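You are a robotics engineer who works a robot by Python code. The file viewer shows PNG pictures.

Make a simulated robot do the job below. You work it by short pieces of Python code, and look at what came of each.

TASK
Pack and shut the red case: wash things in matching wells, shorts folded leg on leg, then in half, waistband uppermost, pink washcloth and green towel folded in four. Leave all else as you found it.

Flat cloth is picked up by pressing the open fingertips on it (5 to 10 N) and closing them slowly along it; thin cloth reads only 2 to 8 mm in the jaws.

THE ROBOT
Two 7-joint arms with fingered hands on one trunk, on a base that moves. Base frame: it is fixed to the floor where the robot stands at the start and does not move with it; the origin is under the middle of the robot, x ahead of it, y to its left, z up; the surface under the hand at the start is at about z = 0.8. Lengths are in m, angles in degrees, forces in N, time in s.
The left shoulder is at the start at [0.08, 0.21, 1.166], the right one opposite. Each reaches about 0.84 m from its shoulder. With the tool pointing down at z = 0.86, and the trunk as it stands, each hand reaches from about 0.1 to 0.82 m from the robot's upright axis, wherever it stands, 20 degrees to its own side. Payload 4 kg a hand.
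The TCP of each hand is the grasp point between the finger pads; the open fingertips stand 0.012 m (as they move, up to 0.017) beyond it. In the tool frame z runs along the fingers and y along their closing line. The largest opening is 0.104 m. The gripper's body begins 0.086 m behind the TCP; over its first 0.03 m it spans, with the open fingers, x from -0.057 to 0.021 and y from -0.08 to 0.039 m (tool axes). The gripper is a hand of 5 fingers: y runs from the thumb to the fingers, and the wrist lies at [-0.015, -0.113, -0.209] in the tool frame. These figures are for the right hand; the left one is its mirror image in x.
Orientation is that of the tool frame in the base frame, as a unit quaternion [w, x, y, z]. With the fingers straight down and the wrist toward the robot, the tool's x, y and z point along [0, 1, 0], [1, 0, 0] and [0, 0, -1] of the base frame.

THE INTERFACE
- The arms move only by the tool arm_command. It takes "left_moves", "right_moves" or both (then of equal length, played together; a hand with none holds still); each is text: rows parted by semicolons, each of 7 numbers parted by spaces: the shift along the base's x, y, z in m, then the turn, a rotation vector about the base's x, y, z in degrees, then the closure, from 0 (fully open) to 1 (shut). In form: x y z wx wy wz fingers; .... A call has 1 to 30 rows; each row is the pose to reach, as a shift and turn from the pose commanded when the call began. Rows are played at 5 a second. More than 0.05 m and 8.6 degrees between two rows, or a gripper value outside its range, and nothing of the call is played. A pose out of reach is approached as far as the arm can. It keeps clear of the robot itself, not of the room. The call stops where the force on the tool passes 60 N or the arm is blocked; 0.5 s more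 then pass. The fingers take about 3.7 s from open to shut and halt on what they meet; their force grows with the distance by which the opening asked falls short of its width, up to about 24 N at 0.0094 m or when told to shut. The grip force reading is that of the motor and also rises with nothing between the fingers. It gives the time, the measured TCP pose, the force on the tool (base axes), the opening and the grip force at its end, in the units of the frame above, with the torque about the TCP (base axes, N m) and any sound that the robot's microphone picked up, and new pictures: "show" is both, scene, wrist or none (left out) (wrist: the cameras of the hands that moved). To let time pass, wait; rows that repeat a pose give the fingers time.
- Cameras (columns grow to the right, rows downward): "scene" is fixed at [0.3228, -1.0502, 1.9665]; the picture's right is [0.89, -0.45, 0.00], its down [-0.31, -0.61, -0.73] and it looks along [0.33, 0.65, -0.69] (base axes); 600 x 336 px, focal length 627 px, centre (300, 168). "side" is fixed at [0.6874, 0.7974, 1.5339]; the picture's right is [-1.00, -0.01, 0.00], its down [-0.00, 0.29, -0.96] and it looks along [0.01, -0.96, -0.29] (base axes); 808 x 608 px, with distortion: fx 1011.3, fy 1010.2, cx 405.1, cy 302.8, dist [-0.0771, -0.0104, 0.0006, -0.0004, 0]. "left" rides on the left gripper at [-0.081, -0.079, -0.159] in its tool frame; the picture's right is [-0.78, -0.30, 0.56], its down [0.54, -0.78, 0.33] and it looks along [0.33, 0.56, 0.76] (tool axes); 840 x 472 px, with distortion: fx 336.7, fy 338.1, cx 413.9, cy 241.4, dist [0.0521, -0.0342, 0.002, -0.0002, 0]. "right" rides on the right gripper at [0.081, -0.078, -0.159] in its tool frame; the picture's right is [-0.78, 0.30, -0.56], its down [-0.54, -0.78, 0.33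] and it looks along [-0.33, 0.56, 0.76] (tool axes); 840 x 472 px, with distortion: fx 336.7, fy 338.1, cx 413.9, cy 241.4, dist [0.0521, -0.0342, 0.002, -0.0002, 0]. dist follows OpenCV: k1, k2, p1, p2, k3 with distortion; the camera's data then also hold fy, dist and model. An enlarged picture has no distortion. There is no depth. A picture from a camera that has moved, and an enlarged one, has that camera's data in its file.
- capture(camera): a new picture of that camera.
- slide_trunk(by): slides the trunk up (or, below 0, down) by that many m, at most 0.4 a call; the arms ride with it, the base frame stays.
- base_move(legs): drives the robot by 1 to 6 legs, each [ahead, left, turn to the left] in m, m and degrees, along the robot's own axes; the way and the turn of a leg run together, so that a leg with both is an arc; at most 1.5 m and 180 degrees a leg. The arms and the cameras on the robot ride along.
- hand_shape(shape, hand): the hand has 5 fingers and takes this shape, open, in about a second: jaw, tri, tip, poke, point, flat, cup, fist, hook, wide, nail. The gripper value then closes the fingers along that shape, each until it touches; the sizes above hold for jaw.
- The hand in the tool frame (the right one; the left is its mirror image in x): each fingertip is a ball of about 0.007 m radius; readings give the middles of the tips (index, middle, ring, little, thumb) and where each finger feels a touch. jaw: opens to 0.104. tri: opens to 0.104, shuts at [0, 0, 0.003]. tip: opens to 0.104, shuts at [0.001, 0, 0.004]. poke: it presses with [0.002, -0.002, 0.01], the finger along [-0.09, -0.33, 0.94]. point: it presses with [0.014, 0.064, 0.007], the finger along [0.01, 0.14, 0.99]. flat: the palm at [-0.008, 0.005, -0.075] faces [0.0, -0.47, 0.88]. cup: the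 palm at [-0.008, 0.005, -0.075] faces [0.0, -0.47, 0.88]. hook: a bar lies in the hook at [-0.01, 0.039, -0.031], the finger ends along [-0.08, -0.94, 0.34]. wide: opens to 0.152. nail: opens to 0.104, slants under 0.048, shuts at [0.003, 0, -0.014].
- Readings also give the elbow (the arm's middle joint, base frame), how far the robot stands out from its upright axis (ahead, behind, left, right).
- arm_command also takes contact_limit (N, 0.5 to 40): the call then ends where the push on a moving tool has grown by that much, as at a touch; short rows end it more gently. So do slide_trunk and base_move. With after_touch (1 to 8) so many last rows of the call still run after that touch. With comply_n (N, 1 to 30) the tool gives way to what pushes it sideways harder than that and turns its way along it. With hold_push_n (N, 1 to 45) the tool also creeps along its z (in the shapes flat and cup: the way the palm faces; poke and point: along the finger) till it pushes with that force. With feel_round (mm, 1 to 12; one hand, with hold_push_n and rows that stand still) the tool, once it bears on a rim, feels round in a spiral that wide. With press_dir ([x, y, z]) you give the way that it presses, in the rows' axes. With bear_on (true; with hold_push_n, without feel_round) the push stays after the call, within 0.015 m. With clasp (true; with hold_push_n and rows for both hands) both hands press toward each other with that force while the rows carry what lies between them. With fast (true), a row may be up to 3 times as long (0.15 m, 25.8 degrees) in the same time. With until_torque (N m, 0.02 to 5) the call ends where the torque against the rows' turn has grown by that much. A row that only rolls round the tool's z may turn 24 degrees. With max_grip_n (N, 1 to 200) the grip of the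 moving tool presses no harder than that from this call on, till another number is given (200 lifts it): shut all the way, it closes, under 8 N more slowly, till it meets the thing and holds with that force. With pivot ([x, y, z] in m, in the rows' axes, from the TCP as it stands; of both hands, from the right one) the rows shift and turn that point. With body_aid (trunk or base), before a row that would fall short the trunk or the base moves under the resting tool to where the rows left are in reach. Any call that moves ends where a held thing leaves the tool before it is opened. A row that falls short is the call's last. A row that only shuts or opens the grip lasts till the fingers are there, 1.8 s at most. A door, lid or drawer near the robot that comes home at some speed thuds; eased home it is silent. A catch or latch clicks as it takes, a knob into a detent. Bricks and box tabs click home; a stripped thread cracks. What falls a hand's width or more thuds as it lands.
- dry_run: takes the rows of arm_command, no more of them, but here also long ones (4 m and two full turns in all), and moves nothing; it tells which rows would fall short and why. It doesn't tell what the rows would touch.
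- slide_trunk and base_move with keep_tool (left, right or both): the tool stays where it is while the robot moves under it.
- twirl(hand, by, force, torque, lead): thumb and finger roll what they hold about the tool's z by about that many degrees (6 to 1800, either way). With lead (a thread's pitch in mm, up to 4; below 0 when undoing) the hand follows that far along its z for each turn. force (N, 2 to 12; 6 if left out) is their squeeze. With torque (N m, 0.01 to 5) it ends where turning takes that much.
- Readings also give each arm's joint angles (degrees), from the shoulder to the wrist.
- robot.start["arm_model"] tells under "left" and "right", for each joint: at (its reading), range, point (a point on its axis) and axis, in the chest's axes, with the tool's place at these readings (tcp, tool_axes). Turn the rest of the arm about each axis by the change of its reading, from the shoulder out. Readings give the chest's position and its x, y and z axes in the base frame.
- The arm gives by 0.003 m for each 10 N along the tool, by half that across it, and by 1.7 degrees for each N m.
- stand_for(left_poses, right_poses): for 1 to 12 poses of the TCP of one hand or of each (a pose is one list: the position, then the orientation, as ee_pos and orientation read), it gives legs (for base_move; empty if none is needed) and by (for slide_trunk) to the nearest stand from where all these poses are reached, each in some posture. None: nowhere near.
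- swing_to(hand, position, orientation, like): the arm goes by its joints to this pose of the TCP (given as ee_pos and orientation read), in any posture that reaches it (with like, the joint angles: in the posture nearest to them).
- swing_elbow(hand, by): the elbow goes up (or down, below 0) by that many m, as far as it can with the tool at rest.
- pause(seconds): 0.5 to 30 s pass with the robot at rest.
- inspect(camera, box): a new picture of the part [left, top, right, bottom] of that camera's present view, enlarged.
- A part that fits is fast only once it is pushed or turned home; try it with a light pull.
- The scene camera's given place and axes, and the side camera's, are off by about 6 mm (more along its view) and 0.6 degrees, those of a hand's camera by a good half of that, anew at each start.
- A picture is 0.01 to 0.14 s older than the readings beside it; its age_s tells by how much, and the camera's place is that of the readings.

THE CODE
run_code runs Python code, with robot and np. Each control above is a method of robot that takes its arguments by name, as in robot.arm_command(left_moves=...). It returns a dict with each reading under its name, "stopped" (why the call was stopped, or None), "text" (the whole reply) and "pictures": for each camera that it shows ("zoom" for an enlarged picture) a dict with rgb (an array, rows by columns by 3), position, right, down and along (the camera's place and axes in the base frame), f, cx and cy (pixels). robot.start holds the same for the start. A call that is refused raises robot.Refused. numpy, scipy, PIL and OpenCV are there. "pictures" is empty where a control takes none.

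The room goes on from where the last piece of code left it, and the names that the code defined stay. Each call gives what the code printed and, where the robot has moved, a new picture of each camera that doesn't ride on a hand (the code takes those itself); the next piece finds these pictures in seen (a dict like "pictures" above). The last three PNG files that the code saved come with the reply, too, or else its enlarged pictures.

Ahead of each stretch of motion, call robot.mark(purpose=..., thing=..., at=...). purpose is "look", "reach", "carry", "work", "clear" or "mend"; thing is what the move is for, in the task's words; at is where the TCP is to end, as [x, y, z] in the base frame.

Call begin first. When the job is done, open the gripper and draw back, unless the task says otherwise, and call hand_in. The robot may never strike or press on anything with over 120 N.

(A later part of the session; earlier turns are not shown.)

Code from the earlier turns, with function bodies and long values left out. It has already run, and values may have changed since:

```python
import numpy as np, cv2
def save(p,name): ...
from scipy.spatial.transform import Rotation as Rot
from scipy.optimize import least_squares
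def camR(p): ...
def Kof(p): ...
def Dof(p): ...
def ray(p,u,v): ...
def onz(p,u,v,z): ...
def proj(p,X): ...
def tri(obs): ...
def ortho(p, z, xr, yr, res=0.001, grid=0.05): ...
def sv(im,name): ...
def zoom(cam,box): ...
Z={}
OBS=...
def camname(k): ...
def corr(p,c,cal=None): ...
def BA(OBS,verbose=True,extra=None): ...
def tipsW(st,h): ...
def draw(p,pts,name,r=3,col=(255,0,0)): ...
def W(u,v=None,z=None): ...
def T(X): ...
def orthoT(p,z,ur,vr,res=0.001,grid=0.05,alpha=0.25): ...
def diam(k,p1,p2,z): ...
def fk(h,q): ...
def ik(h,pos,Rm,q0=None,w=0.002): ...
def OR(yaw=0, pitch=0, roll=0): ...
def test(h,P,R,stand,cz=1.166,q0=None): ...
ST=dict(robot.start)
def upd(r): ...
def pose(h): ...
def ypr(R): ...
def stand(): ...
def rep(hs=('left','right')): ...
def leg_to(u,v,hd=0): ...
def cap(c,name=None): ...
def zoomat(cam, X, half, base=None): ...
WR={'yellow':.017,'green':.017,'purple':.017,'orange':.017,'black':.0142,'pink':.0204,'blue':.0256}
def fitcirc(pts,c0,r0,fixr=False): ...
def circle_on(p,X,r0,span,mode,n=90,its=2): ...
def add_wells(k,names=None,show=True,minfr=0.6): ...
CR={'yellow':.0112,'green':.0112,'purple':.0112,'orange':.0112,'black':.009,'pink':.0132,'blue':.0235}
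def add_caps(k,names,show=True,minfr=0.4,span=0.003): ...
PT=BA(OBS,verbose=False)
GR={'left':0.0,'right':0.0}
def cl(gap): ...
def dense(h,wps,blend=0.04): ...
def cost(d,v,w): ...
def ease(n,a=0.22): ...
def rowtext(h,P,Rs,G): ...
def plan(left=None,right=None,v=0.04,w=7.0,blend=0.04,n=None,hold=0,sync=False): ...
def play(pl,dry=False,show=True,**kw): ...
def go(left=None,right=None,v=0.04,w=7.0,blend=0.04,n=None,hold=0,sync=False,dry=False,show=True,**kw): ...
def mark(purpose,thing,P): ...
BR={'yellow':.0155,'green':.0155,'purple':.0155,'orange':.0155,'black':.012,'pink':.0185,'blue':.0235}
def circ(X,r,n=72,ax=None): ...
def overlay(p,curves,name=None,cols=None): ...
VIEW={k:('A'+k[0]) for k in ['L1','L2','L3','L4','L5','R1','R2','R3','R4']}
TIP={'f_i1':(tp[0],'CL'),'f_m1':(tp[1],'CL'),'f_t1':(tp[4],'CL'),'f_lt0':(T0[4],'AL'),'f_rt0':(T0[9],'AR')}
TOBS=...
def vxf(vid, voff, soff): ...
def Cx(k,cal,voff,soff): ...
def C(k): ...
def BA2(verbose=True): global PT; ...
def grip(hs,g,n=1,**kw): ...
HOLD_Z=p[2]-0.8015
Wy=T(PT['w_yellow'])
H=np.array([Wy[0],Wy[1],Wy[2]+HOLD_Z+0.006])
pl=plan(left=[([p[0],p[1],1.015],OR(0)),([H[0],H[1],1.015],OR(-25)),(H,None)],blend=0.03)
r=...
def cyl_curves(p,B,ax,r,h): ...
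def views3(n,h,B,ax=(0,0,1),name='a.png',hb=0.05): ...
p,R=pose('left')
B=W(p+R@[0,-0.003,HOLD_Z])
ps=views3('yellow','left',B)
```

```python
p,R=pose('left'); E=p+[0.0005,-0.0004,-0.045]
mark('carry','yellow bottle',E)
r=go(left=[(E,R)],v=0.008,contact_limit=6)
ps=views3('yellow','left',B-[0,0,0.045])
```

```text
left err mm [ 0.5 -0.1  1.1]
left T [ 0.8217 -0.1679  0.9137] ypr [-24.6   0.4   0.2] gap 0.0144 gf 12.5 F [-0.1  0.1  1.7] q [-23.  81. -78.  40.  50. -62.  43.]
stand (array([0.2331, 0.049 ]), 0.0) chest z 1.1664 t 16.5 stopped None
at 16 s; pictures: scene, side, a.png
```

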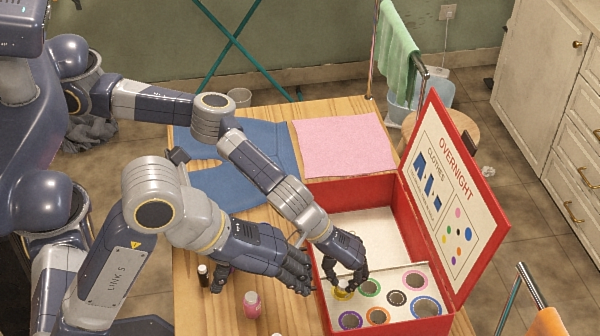

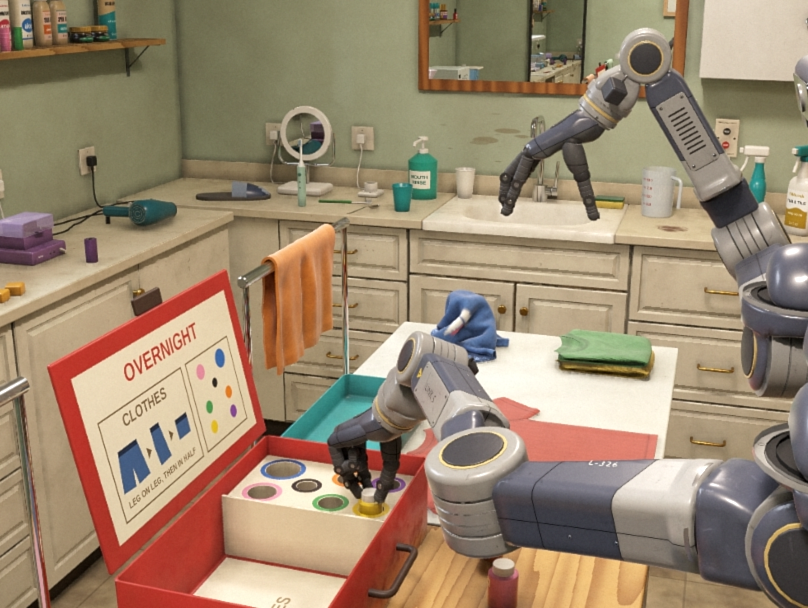

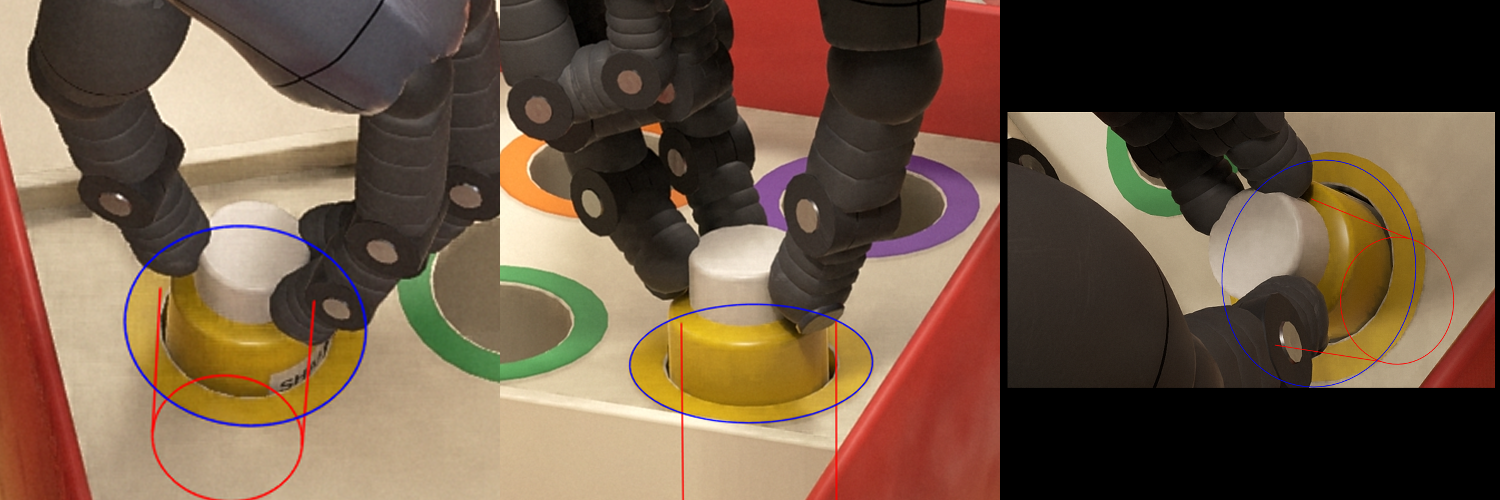

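```python
mark('clear','yellow bottle',[0.62,0.38,0.96])
r=grip('left',cl(0.032))
p,R=pose('left')
r=go(left=[(p+[0,0,0.035],R)],v=0.025,show=False)
def capT(n): return T(PT['c_'+n])
Pp=capT('purple')
mark('reach','purple bottle',Pp)
r=upd(robot.hand_shape(shape='tri',hand='right'))
r=go(left=[(p+[-0.01,0.02,0.075],R),([0.62,0.38,0.96],OR(0))],right=[(Pp+[0,-0.04,0.15],OR(20),cl(0.05)),(Pp+[0,0,0.028],None,cl(0.042))],blend=0.06)
print(ST['right_fingertips'])
rr=cap('right','a.png')
Z['R7']=zoomat('right',PT['c_purple'],110,rr)
X=PT['c_purple']
im=overlay(C('R7'),[circ(X,0.0112),circ([X[0],X[1],0.803],0.0158)]); q=dict(C('R7')); q['rgb']=im
draw(q,list(tipsW(ST,'right')),'b.png',0.007)
Z['S10']=zoomat('scene',W(pose('right')[0]),40)
draw(C('S10'),list(tipsW(ST,'right')[[0,1,4]]),'c.png',0.007)
```

```text
left gap 0.032 gf 0.1 t 18.0 []
left err mm [0.2 1.  0.4]
right err mm [-1.3  1.8  1.2]
left T [0.6202 0.381  0.9604] ypr [-0.3  0.1 -0.2] gap 0.032 gf 0.0 F [-1.2  0.5  0. ] q [ 96.  72. -79. 127.  65. -76.  26.]
right T [ 0.5879 -0.0012  0.8964] ypr [20.2 -0.1 -0.2] gap 0.0428 gf 0.1 F [-1.2  1.4  1.1] q [  36.   85. -106.  133.   38.  -77.   86.]
stand (array([0.2331, 0.049 ]), 0.0) chest z 1.1652 t 24.7 stopped None
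[[0.0083, 0.0281, 0.0043], [-0.0089, 0.0278, 0.0042], [-0.0254, -0.0075, -0.0551], [-0.0371, -0.0087, -0.061], [0.0, -0.0282, 0.0035]]
at 25 s; pictures: scene, side, a.png, b.png, c.png
```

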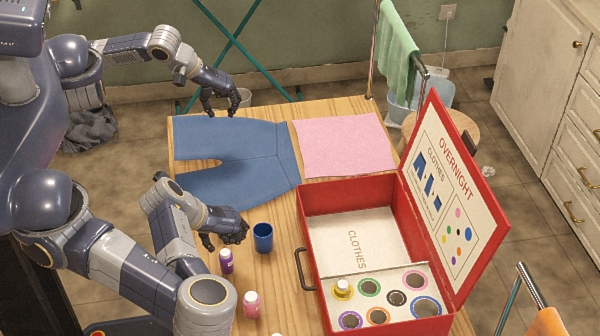

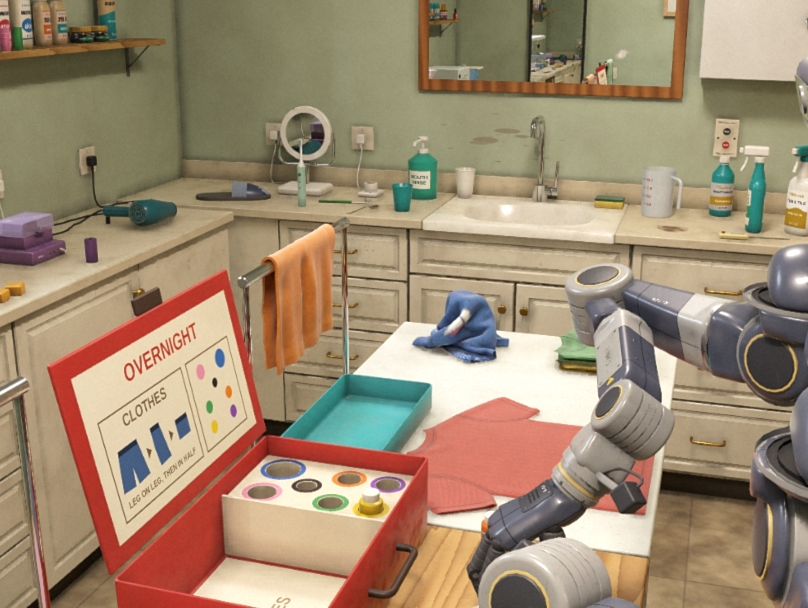

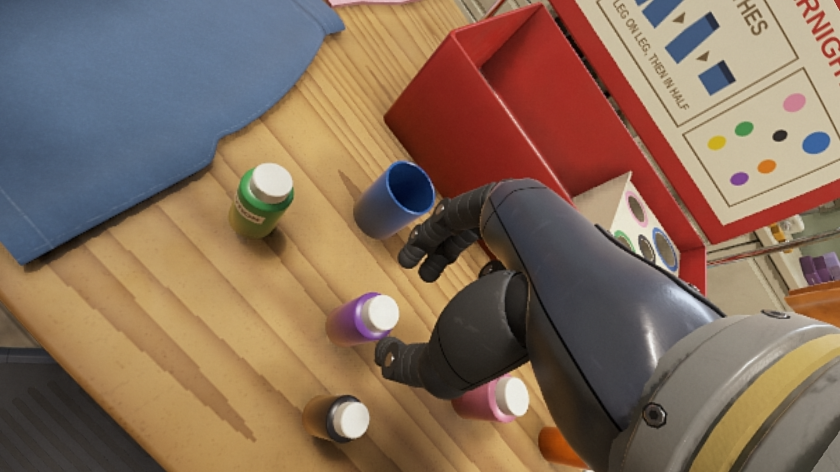

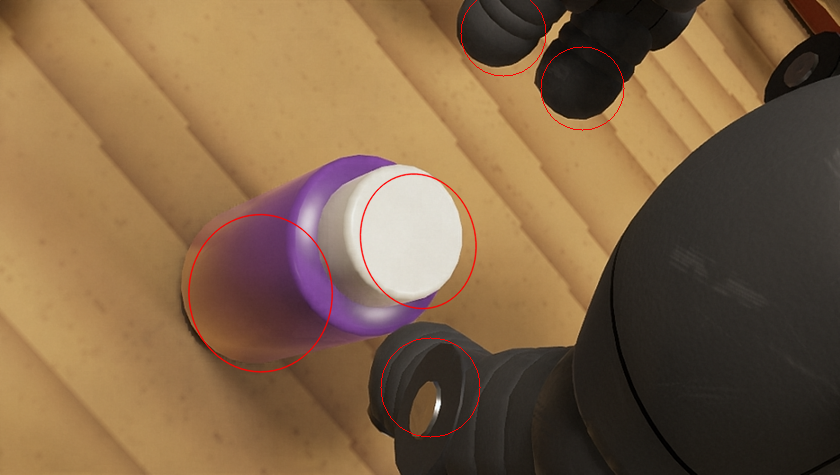

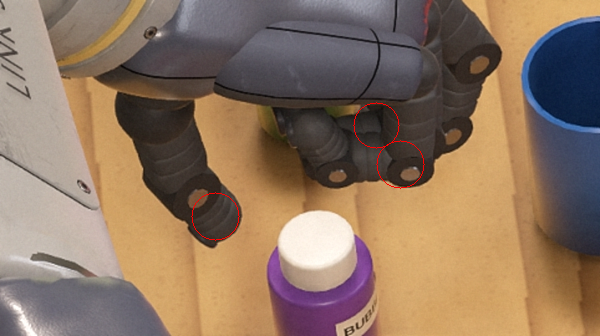

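```python
Z['R8']=zoom('right',[200,140,460,270]); Z['R9']=zoom('right',[290,350,560,472])
VIEW.update({k:'DR' for k in ['R7','R8','R9']}); VIEW['L14']='EL'
tp=tipsW(ST,'right'); TIP.update({'f_i2':(tp[0],'DR'),'f_m2':(tp[1],'DR'),'f_t2':(tp[4],'DR')})
TOBS.update({'f_i2':[('R7',499,26)],'f_m2':[('R7',578,76)],'f_t2':[('R7',420,380),('S10',213,217)]})
OBS['c_purple']+=[('R7',404,232),('S10',316,237)]
add_wells('L14',['purple','orange','blue','black'],show=False)
for k,ns in(('R8',['green','blue']),('R9',['black','pink'])):
    for n in ns: print(k,n,proj(C(k),PT['c_'+n]))
```

```text
R8 green [[245.5758 164.1992]]
R8 blue [[693.2744 187.3946]]
R9 black [[214.4079 274.2964]]
R9 pink [[717.0436 201.564 ]]
at 25 s; pictures: 085_zoom.png, 086_zoom.png
```

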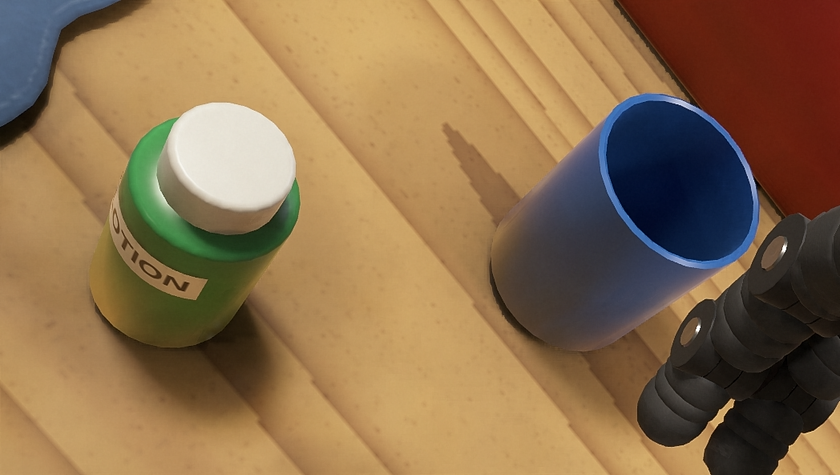

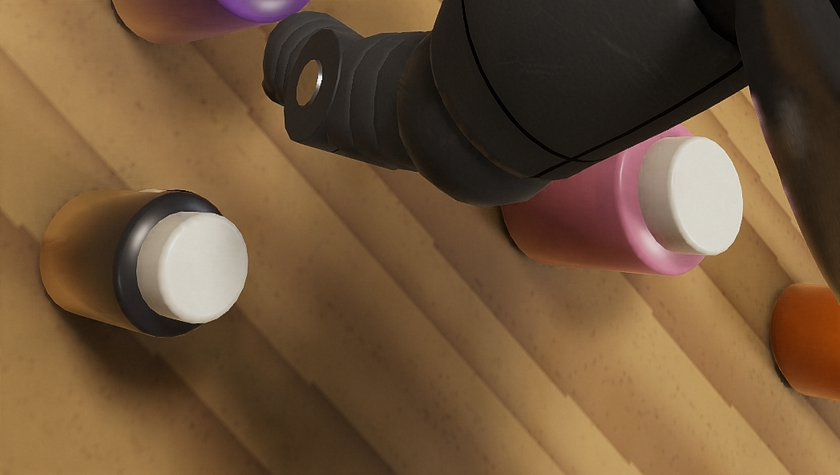

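```python
OBS['c_green']+=[('R8',233,156)]; OBS['c_blue']+=[('R8',678,181)]; OBS['c_black']+=[('R9',203,267)]; OBS['c_pink']+=[('R9',706,195)]
BA2(verbose=False)
for n in CR: print(n,capT(n),T(PT['w_'+n]))
ZT=0.8015
def tipcentre(h):
    t=np.array(ST[h+'_fingertips'])[[0,1,4],:2]; A=2*(t[1:]-t[0]); b=(t[1:]**2).sum(1)-(t[0]**2).sum(); c=np.linalg.solve(A,b); return c,np.linalg.norm(t[0]-c)
HOLD={}
def take(n,yaw,h='right',dz=-0.0022,off=(0,0),pre=0.011):
    c=capT(n); R=OR(yaw); G=c+[off[0],off[1],dz]+R@[0,0.0006,0]
    mark('reach',NAME[n],G)
    go(**{h:[(G,R,cl(2*CR[n]+pre))]},v=0.015,show=False)
    p,_=pose(h); print('at',np.round((p-G)*1000,1))
    grip(h,1.0,max_grip_n=12)
    HOLD[n]=pose(h)[0][2]-ZT; print('tips',tipcentre(h))
def carry(n,yaw,h='right',zc=1.012,lift_to=None,hover=0.006):
    p,R0=pose(h); w=T(PT['w_'+n]); R=OR(yaw); c,_=tipcentre(h)
    H=np.array([w[0],w[1],w[2]+HOLD[n]+hover])-R@[c[0],c[1],0]
    d=H-p; d[2]=0; d/=np.linalg.norm(d)
    mark('carry',NAME[n],H-[0,0,0.04])
    go(**{h:[([p[0],p[1],0.95],R0),(np.array([p[0],p[1],zc])+d*0.06,None),([H[0],H[1],zc],R),(H,None)]},blend=0.03)
    p,R=pose(h); c,_=tipcentre(h); B=W(p+R@[c[0],c[1],HOLD[n]]); print('pred base - well mm',np.round(T(B-PT['w_'+n])*1000,1))
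    return B
NAME={n:n+' bottle' for n in CR}; NAME['blue']='blue cup'
take('purple',20)
if ST['right_finger_force']>3:
    B=carry('purple',20); ps=views3('purple','right',B)
```

```text
cost 43.71720871066402
left [-2.4 -5.7  8.8] [ 0.26 -0.02 -0.08]
right [ 0.7  0.7 -2.7] [ 0.15  0.12 -0.13]
scene [-1.1 -2.5 -0.6] [-0.09 -0.53 -0.08]
side [ 1.  -3.1 -2.6] [-0.    0.15 -0.19]
{'AL': [0.5, -0.2, 0.0], 'AR': [-0.5, 0.2, -0.2], 'BL': [0.8, 0.2, 0.3], 'BR': [-0.4, -0.1, 0.2], 'CL': [-0.2, -0.2, -0.2], 'DR': [-0.1, -0.8, 0.0], 'EL': [-0.1, 1.1, -0.4]} {0: array([ 0.0005, -0.0005,  0.0001])}
yellow [0.8821 0.1759 0.8662] [ 0.8207 -0.1675  0.8866]
green [0.5902 0.1042 0.8645] [ 0.8777 -0.1675  0.8866]
purple [ 0.5889 -0.0029  0.8657] [ 0.8208 -0.2405  0.8866]
orange [ 0.6703 -0.239   0.8649] [ 0.8778 -0.2405  0.8866]
black [ 0.5353 -0.0335  0.8584] [ 0.9267 -0.2034  0.8866]
pink [ 0.6327 -0.1282  0.8614] [ 0.9777 -0.1673  0.8866]
blue [0.6807 0.0484 0.8635] [ 0.9777 -0.2393  0.8866]
at [-0.7 -0.3 -0.3]
right gap 0.0152 gf 11.5 t 27.1 ['right_touch: [[0.0057, 0.0102, 0.0048], [-0.0043, 0.0127, 0.0091], -, -, [-0.0003, -0.011, 0.0032]]']
tips (array([-0.0004,  0.0004]), np.float64(0.016520651482335467))
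right err mm [ 1.2 -0.4 -1.3]
right T [ 0.8214 -0.2407  0.9542] ypr [19.7 -0.1  0.1] gap 0.0144 gf 11.7 F [-1.5 -1.1 -0.4] q [ 60.  84. -83.  83.  82. -59.   3.]
stand (array([0.2331, 0.049 ]), 0.0) chest z 1.1651 t 30.7 stopped None
pred base - well mm [ 0.6 -0.5  4.7]
at 31 s; pictures: scene, side, a.png
```

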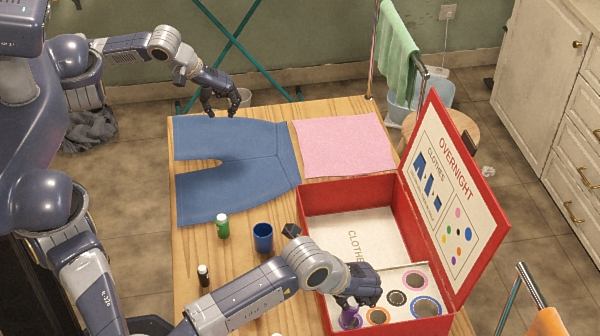

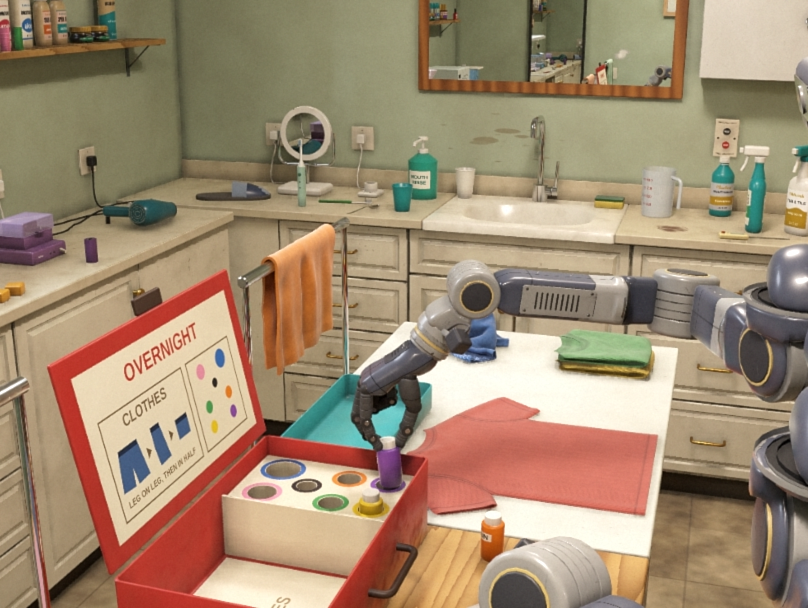

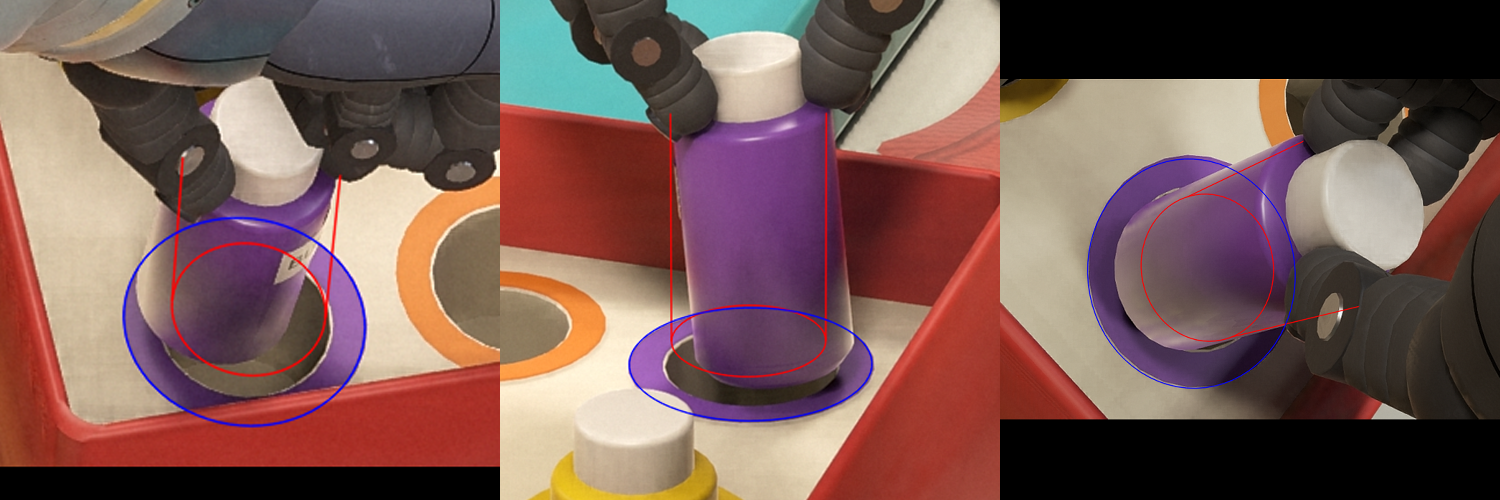

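```python
def panel(p,X,size=500,halfm=0.05):
    u,v=proj(p,X)[0]; s=halfm*p['f']/np.dot(X-p['position'],p['along']); k=size/2/s
    M=np.array([[k,0,size/2-u*k],[0,k,size/2-v*k]]); q=dict(p); q['rgb']=cv2.warpAffine(np.asarray(p['rgb']).astype(np.uint8),M,(size,size),flags=cv2.INTER_CUBIC)
    q['f']=p['f']*k; q['cx']=p['cx']*k+M[0,2]; q['cy']=p['cy']*k+M[1,2]; return q
def panels(n,h,ps):
    X=PT['w_'+n]+[0,0,0.025]; return [panel(ps[c],X) for c in('scene','side',h)]
def fit_axis(n,pn,pts,B):
    rays=[ray(pn[int(u//500)],u%500,v) for u,v in pts]
    def f(x):
        b=np.array([x[0],x[1],B[2]]); a=np.array([x[2],x[3],1.0]); a/=np.linalg.norm(a); r=[]
        for o,d in rays:
            m=np.cross(a,d); m/=np.linalg.norm(m); r.append((abs(np.dot(o-b,m))-x[4])/0.0004)
        return np.r_[r,x[2]/0.3,x[3]/0.3,(x[4]-BR[n])/0.0005]
    s=least_squares(f,[B[0],B[1],0,0,BR[n]],loss='soft_l1',x_scale=[.001,.001,.02,.02,.001]); x=s.x
    b=np.array([x[0],x[1],B[2]]); a=np.array([x[2],x[3],1.0]); a/=np.linalg.norm(a)
    print('base-well mm',np.round(T(b-PT['w_'+n])*1000,1),'tilt deg',np.round(np.degrees(T(a)[:2]),1),'r',round(x[4],4),'res',np.round(s.fun[:-3]*0.4,1))
    return b,a
def show_axis(n,pn,b,a,name='a.png'):
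    sv(np.hstack([overlay(p,cyl_curves(p,b,a,BR[n],0.05)+[circ(PT['w_'+n],WR[n]+0.0074)],cols=[(255,0,0)]*3+[(0,0,255)]) for p in pn]),name)
pn=panels('purple','right',ps)
b,a=fit_axis('purple',pn,[(138,278),(160,205),(292,325),(333,205),(678,150),(697,360),(833,125),(853,335),(1165,200),(1300,137),(1215,350),(1285,328)],B)
show_axis('purple',pn,b,a)
```

```text
base-well mm [-5.9  2.2  4.7] tilt deg [ 6.5 -2.6] r 0.0159 res [ 0.  -0.   0.3  0.5 -0.9 -0.3  0.2  0.   0.2  0.2  0.  -0.4]
at 31 s; pictures: a.png
```

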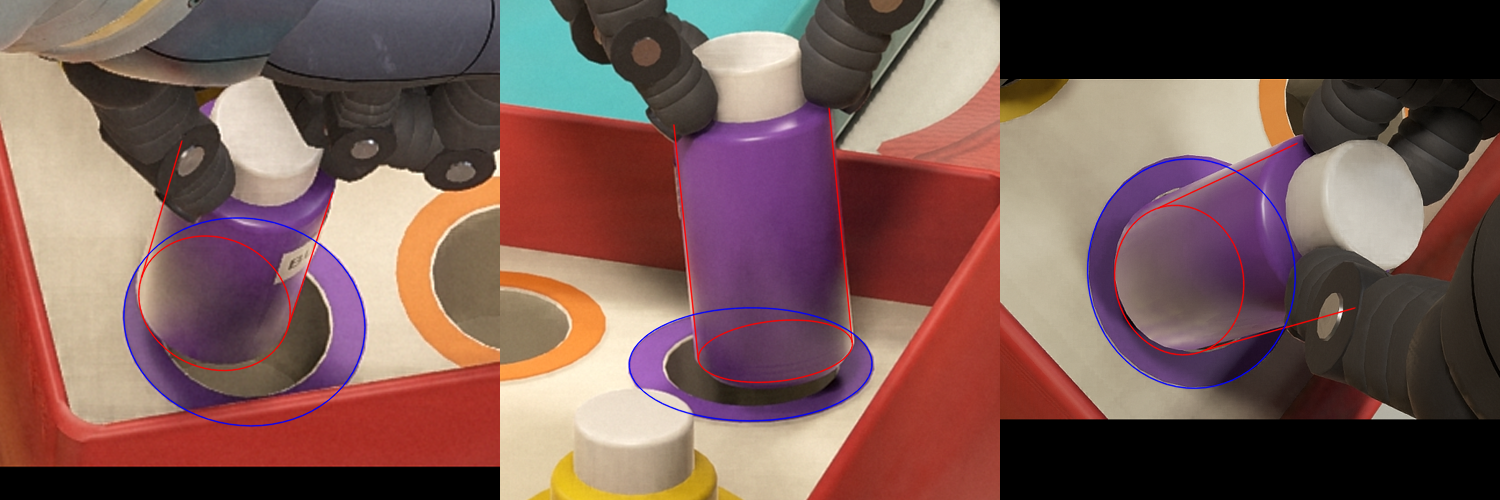

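```python
def upright(n,b,a,h='right',hover=0.003):
    p,R=pose(h); bT=T(b); aT=T(a); w=T(PT['w_'+n])
    dR=Rot.align_vectors([[0,0,1]],[aT])[0].as_matrix()
    P=w+[0,0,hover]+dR@(p-bT); R2=dR@R
    INH[n]=(R.T@(bT-p),R.T@aT)
    go(**{h:[(P,R2)]},v=0.006,w=3.5)
    p,R=pose(h); return W(p+R@INH[n][0]),W(R@INH[n][1])
INH={}
b2,a2=upright('purple',b,a); print(np.round(T(b2-PT['w_purple'])*1000,1),np.degrees(T(a2)[:2]))
ps=views3('purple','right',b2,a2)
```

```text
right err mm [-0.5  0.7  0.5]
right T [ 0.8196 -0.2394  0.9533] ypr [19.9  5.  -4.4] gap 0.0144 gf 12.2 F [-2.1  0.   0.3] q [ 64.  82. -85.  90.  73. -54.   7.]
stand (array([0.2331, 0.049 ]), 0.0) chest z 1.1651 t 31.5 stopped None
[-0.7  0.7  3.5] [ 0.2404 -0.0441]
at 32 s; pictures: scene, side, a.png
```

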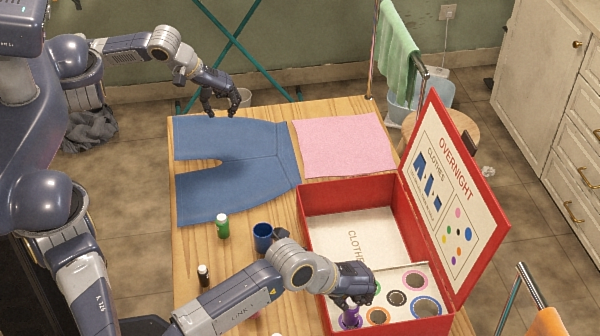

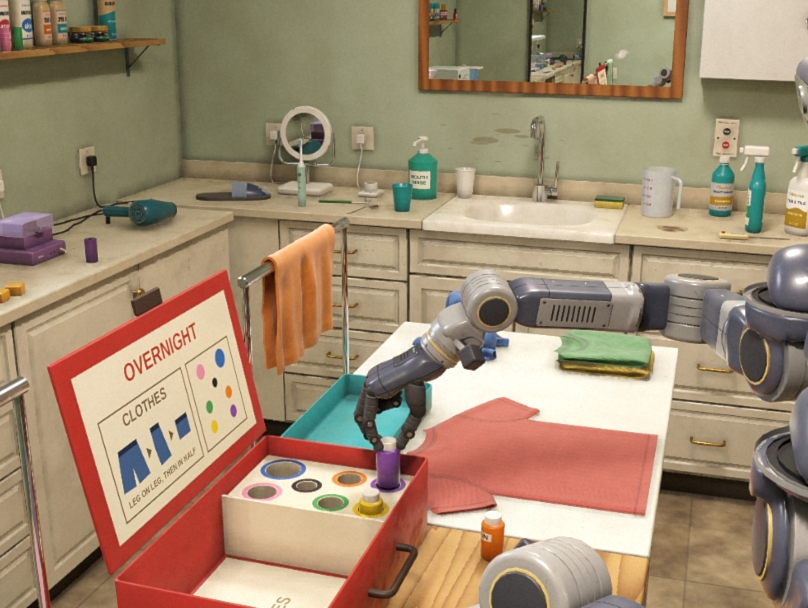

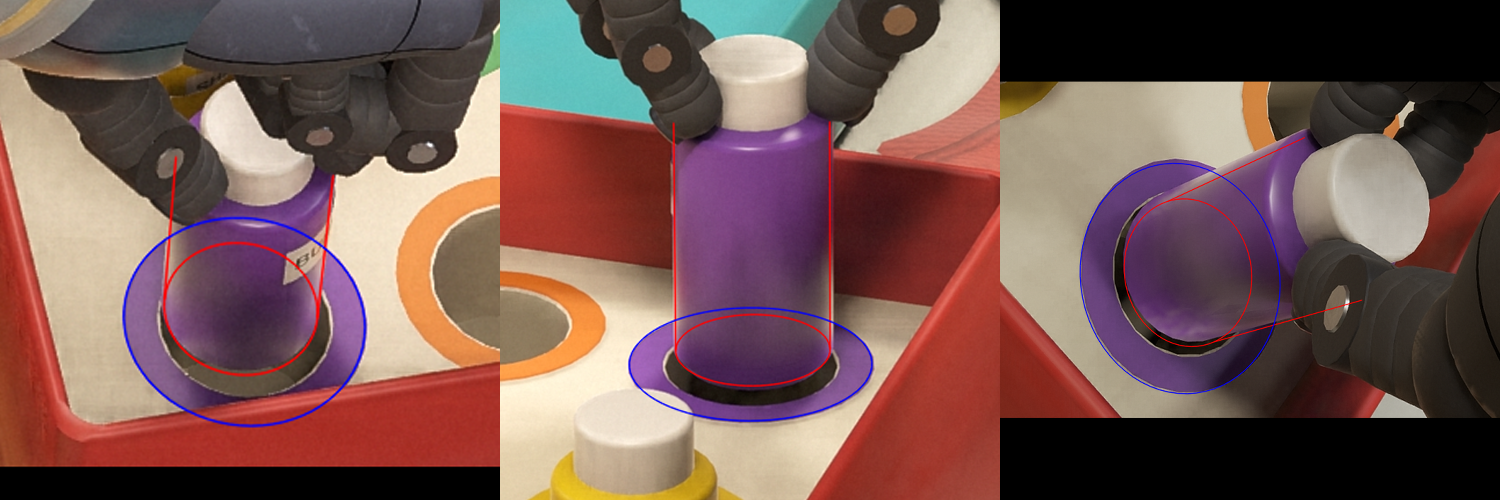

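```python
def lower(n,b,depth=0.039,h='right',dxy=(0,0)):
    p,R=pose(h); w=T(PT['w_'+n]); bT=T(b); d=w-bT; E=p+[d[0]+dxy[0],d[1]+dxy[1],d[2]-depth]
    mark('carry',NAME[n],E)
    r=go(**{h:[([E[0],E[1],p[2]-0.002],R),(E,R)]},v=0.008,blend=0.002,contact_limit=6)
    return r
def next_item(nprev,n,yaw,h='right',gap_open=None):
    p,R=pose(h); c=capT(n)
    mark('clear',NAME[nprev],p+[0,0,0.05])
    grip(h,cl(gap_open or 2*CR[nprev]+0.007))
    p,R=pose(h); mark('reach',NAME[n],c)
    d=c-p; d[2]=0; L=np.linalg.norm(d); d/=L
    go(**{h:[(p+[0,0,0.055],R),(np.array([c[0],c[1],0.965]),OR(yaw),cl(2*CR[n]+0.02)),(c+[0,0,0.022],None,cl(2*CR[n]+0.018))]},blend=0.035)
    z=zoomat(h,PT['c_'+n],100); X=PT['c_'+n]; pz=corr(z,h)
    im=overlay(pz,[circ(X,CR[n]),circ([X[0],X[1],0.803],BR[n])]); q=dict(pz); q['rgb']=im
    draw(q,list(tipsW(ST,h)),'b.png',0.007); return pz
for n in('green','purple','yellow','orange'): BR[n]=0.0159
r=lower('purple',b2)
if not r['stopped']:
    pz=next_item('purple','black',25)
```

```text
right err mm [-0.  -0.6  0.3]
right T [ 0.8204 -0.2407  0.9111] ypr [19.9  4.9 -4.4] gap 0.014 gf 8.6 F [-1.6  0.1  0.3] q [ 64.  78. -89.  88.  69. -49.   7.]
stand (array([0.2331, 0.049 ]), 0.0) chest z 1.1664 t 33.6 stopped None
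right gap 0.03 gf 0.1 t 35.1 []
right err mm [ 20.  -14.5  81.3]
right T [ 0.5553 -0.048   0.9617] ypr [24.4  0.5 -0.5] gap 0.036 gf 0.1 F [-0.4 -1.3 -1.4] q [ 53.  85. -87. 144.  55. -81.  68.]
stand (array([0.2331, 0.049 ]), 0.0) chest z 1.166 t 38.0 stopped None
at 38 s; pictures: scene, side, b.png
```

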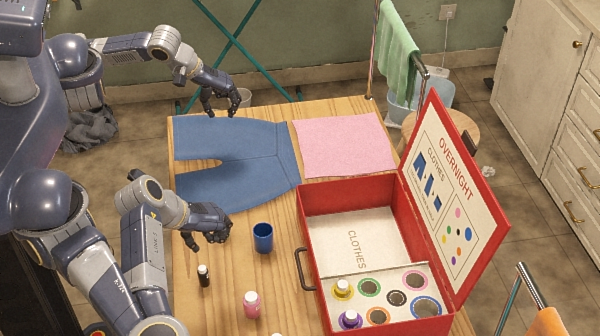

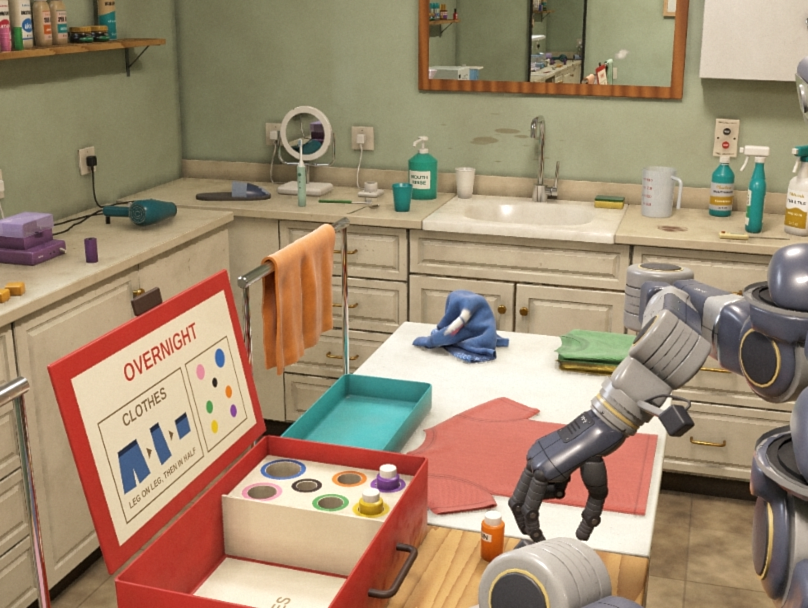

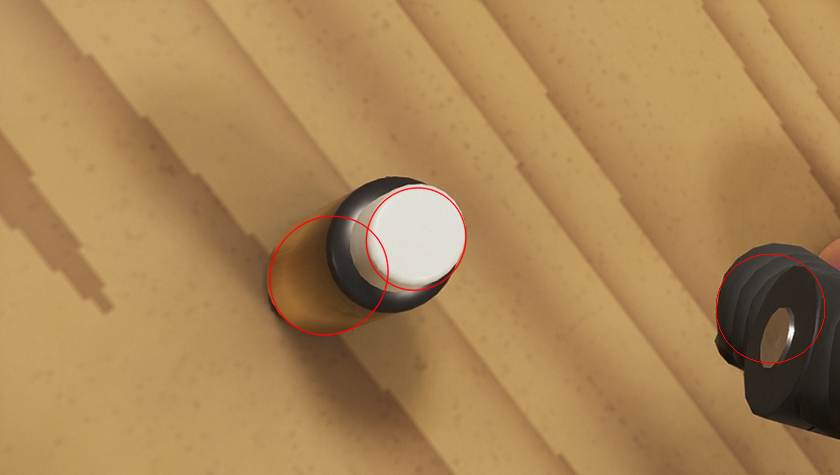

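```python
print(robot.dry_run(right_moves='0 0 0 0 0 0 %.3f'%GR['right'])['text']); print(tipsW(ST,'right'))
c=capT('black')
for yaw in (15,25,40):
    print(yaw); go(right=[(c+[0.006,0,0.04],OR(yaw)),(c+[0,0,0.018],None),(c,None)],dry=True,v=0.03)
    test('right',c,OR(yaw),(0.233,0.049),q0=ST['right_joint angles']);test('right',c+[0,0,0.03],OR(yaw),(0.233,0.049),q0=ST['right_joint angles'])
```

```text
every row is in reach
right fingertips at the last pose, as now bent (base frame): [[0.542, -0.192, 0.958], [0.545, -0.208, 0.958], [0.515, -0.229, 1.017], [0.514, -0.24, 1.024], [0.493, -0.208, 0.958]]
[[ 0.5423 -0.1912  0.9573]
 [ 0.5454 -0.2081  0.9579]
 [ 0.5147 -0.229   1.0172]
 [ 0.5138 -0.2409  1.0242]
 [ 0.4925 -0.2071  0.9588]]
15
5 rows: right hand would fall short: row 1, 2, 3, 4, 5 (row 1: the arm would meet the robot's body; short by 0.013 m and 2.0 degrees; another posture of the arm reaches the last pose; with body_aid the robot looks for a place from which the rows are in reach)
right fingertips at the last pose, as now bent (base frame): [[0.529, -0.176, 0.854], [0.529, -0.193, 0.854], [0.496, -0.209, 0.913], [0.494, -0.22, 0.92], [0.478, -0.184, 0.855]]
right [ 0.535 -0.033  0.858] q [  45.   67. -120.  138.   16.  -86.   86.] err 0.000 0.0 elbow [ 0.49 -0.37  1.06] wrist [ 0.43 -0.08  1.07]
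right [ 0.535 -0.033  0.888] q [  41.   75. -112.  141.   27.  -88.   91.] err 0.000 0.0 elbow [ 0.52 -0.36  1.1 ] wrist [ 0.43 -0.08  1.1 ]
25
5 rows: right hand would fall short: row 1, 2, 3, 4, 5 (row 1: the arm would meet the robot's body; short by 0.012 m and 0.0 degrees; another posture of the arm reaches the last pose; with body_aid the robot looks for a place from which the rows are in reach)
right fingertips at the last pose, as now bent (base frame): [[0.527, -0.172, 0.854], [0.53, -0.188, 0.854], [0.501, -0.21, 0.913], [0.5, -0.221, 0.92], [0.478, -0.188, 0.855]]
right [ 0.535 -0.033  0.858] q [  53.   67. -120.  139.   18.  -76.   72.] err 0.000 0.0 elbow [ 0.46 -0.39  1.06] wrist [ 0.44 -0.1   1.07]
right [ 0.535 -0.033  0.888] q [  50.   73. -112.  142.   27.  -78.   74.] err 0.000 0.0 elbow [ 0.48 -0.39  1.09] wrist [ 0.44 -0.1   1.1 ]
40
5 rows: every row is in reach
right fingertips at the last pose, as now bent (base frame): [[0.523, -0.166, 0.854], [0.53, -0.182, 0.854], [0.508, -0.21, 0.913], [0.51, -0.221, 0.92], [0.48, -0.195, 0.855]]
right [ 0.535 -0.033  0.858] q [  61.   70. -118.  137.   28.  -61.   50.] err 0.000 0.0 elbow [ 0.43 -0.42  1.07] wrist [ 0.46 -0.12  1.07]
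right [ 0.535 -0.033  0.888] q [  60.   73. -110.  140.   37.  -65.   49.] err 0.000 0.0 elbow [ 0.44 -0.42  1.08] wrist [ 0.46 -0.12  1.1 ]
at 38 s; pictures: scene, side
```

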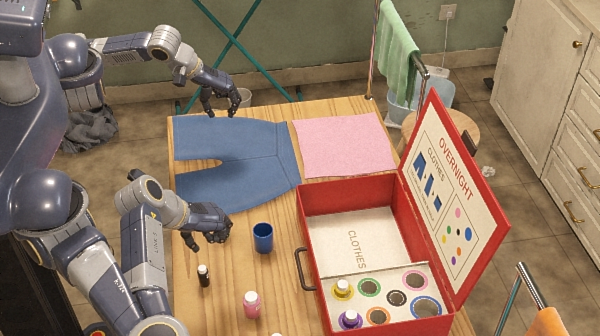

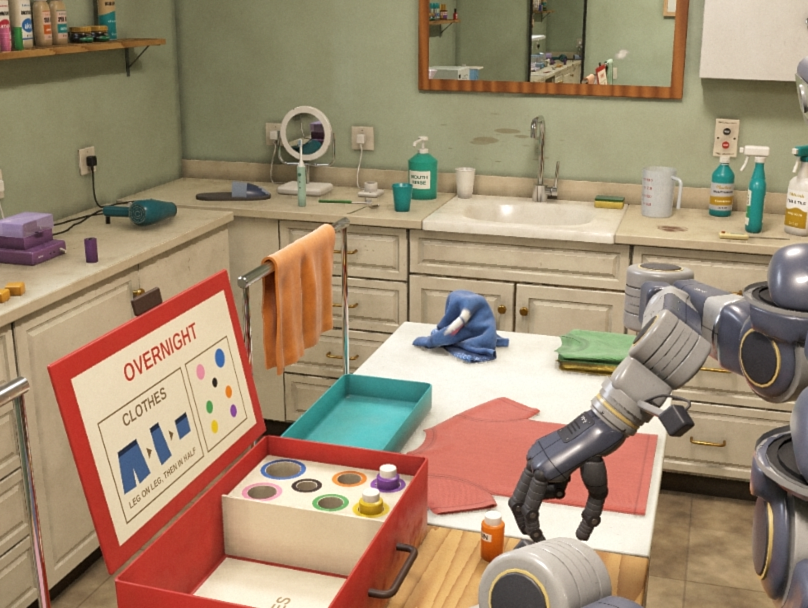

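```python
class Short(Exception): pass
def check(pl):
    N=len(next(iter(pl.values()))[0]); idx=np.arange(N) if N<=30 else np.unique(np.linspace(0,N-1,30).round().astype(int))
    t=robot.dry_run(**{h+'_moves':rowtext(h,P[idx],R[idx],G[idx]) for h,(P,R,G) in pl.items()})['text']
    return ('fall short' not in t),t.split('\n')[0] if 'fall short' not in t else '\n'.join(l for l in t.split('\n') if 'fingertips' not in l)
def go(left=None,right=None,v=0.04,w=7.0,blend=0.04,n=None,hold=0,sync=False,dry=False,show=True,force=False,**kw):
    pl=plan(left,right,v,w,blend,n,hold,sync); ok,t=check(pl)
    if dry: print(len(next(iter(pl.values()))[0]),'rows',t); return ok
    if not ok and not force: raise Short(t)
    return play(pl,show=show,**kw)
c=capT('black')
mark('reach','black bottle',c)
go(right=[(c+[0.006,-0.003,0.05],OR(45)),(c+[0,0,0.018],None)],v=0.03,show=False)
take('black',45,dz=0.0002)
def carry(n,yaw,h='right',zc=1.012,hover=0.006,z1=0.93,fw=0.09,dry=False):
    p,R0=pose(h); w=T(PT['w_'+n]); R=OR(yaw); c,_=tipcentre(h)
    H=np.array([w[0],w[1],w[2]+HOLD[n]+hover])-R@[c[0],c[1],0]
    d=H-p; d[2]=0; d/=np.linalg.norm(d)
    if not dry: mark('carry',NAME[n],H-[0,0,0.04])
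    go(**{h:[(np.array([p[0],p[1],z1])+d*0.012,R0),(np.array([p[0],p[1],zc])+d*fw,None),([H[0],H[1],zc],R),(H,None)]},blend=0.03,dry=dry)
    p,R=pose(h); c,_=tipcentre(h); B=W(p+R@[c[0],c[1],HOLD[n]]); print('pred base - well mm',np.round(T(B-PT['w_'+n])*1000,1))
    return B
if ST['right_finger_force']>3:
    B=carry('black',20,zc=1.0); ps=views3('black','right',B)
```

```text
at [0.1 0.7 0.4]
right gap 0.0116 gf 8.3 t 42.0 ['right_touch: [[0.0046, 0.0069, 0.0037], [-0.0052, 0.0073, 0.0077], -, -, [0.0002, -0.0084, 0.0033]]']
tips (array([0.0004, 0.0006]), np.float64(0.014057045511832017))
right err mm [ 1.   0.1 -0.6]
right T [ 0.9274 -0.2038  0.9495] ypr [19.7  0.2  0.1] gap 0.0104 gf 8.5 F [-1.2  1.1 -0.7] q [ 39.  87. -85.  54.  88. -55.  -5.]
stand (array([0.2331, 0.049 ]), 0.0) chest z 1.1657 t 46.0 stopped None
pred base - well mm [ 1.3 -0.3  5.4]
at 46 s; pictures: scene, side, a.png
```

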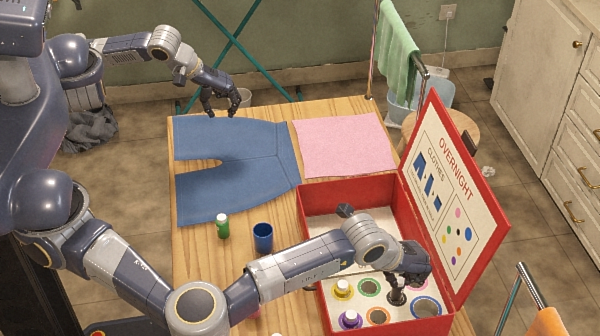

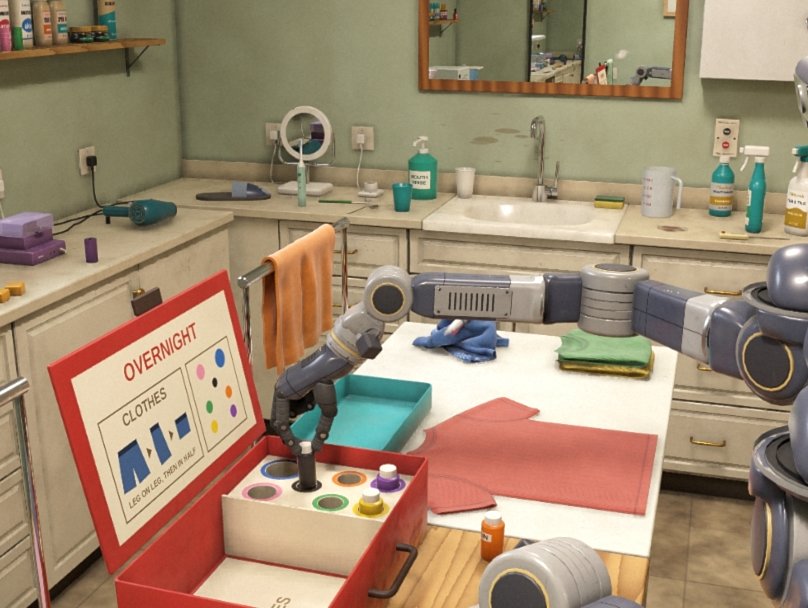

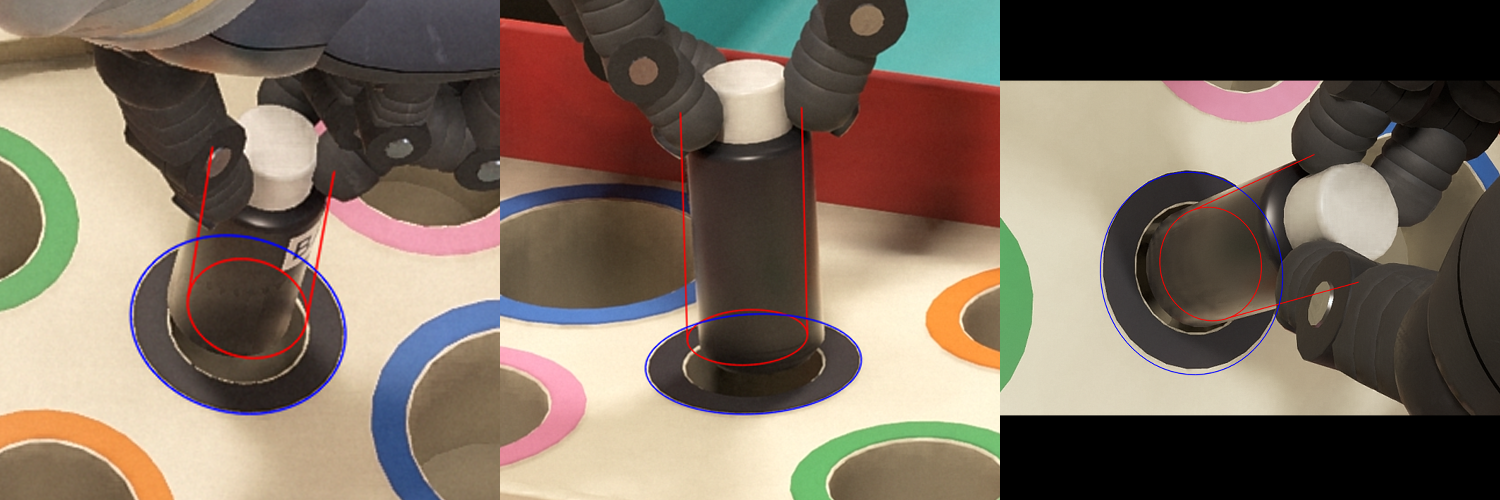

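```python
def recentre(n,h,ps):
    # shift the hand camera so that the rings it sees lie where they are known to be
    z=zoomat(h,PT['w_'+n],200); p=corr(z,h); ds=[]
    for m in WR:
        X,r,fr=circle_on(p,PT['w_'+m],WR[m]+0.0073,0.004,'ring')
        if X is not None and fr>0.45 and abs(r-WR[m]-0.0072)<0.0008: ds.append(X-PT['w_'+m])
    d=np.median(ds,0) if ds else np.zeros(3); print('hand cam shift',np.round(T(d)*1000,1),len(ds))
    ps[h]=dict(ps[h]); ps[h]['position']=ps[h]['position']-d; return d
pn=panels('black','right',ps); d=recentre('black','right',ps); pn[2]['position']=pn[2]['position']-d
BR['black']=0.0124
b,a=fit_axis('black',pn,[(168,295),(182,235),(292,315),(320,212),(690,170),(699,345),(813,155),(824,345),(1190,204),(1285,160),(1215,322),(1275,308)],B)
b2,a2=upright('black',b,a); print(np.round(T(b2-PT['w_black'])*1000,1),np.degrees(T(a2)[:2]))
ps=views3('black','right',b2,a2)
```

```text
hand cam shift [0.6 0.5 0. ] 4
base-well mm [-2.1  0.8  5.4] tilt deg [ 2.2 -1.2] r 0.0125 res [-0.2 -0.2  0.1  0.3 -0.5 -0.3  0.1  0.3  0.2  0.4 -0.4  0.1]
right err mm [-1.1 -0.8  0.2]
right T [ 0.9262 -0.2043  0.9473] ypr [19.7  1.3 -1.9] gap 0.0104 gf 8.3 F [0.7 0.3 0.7] q [ 40.  87. -87.  58.  85. -53.  -2.]
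stand (array([0.2331, 0.049 ]), 0.0) chest z 1.1657 t 46.5 stopped None
[-1.6 -1.1  3.2] [0.4742 0.3043]
at 47 s; pictures: scene, side, a.png
```

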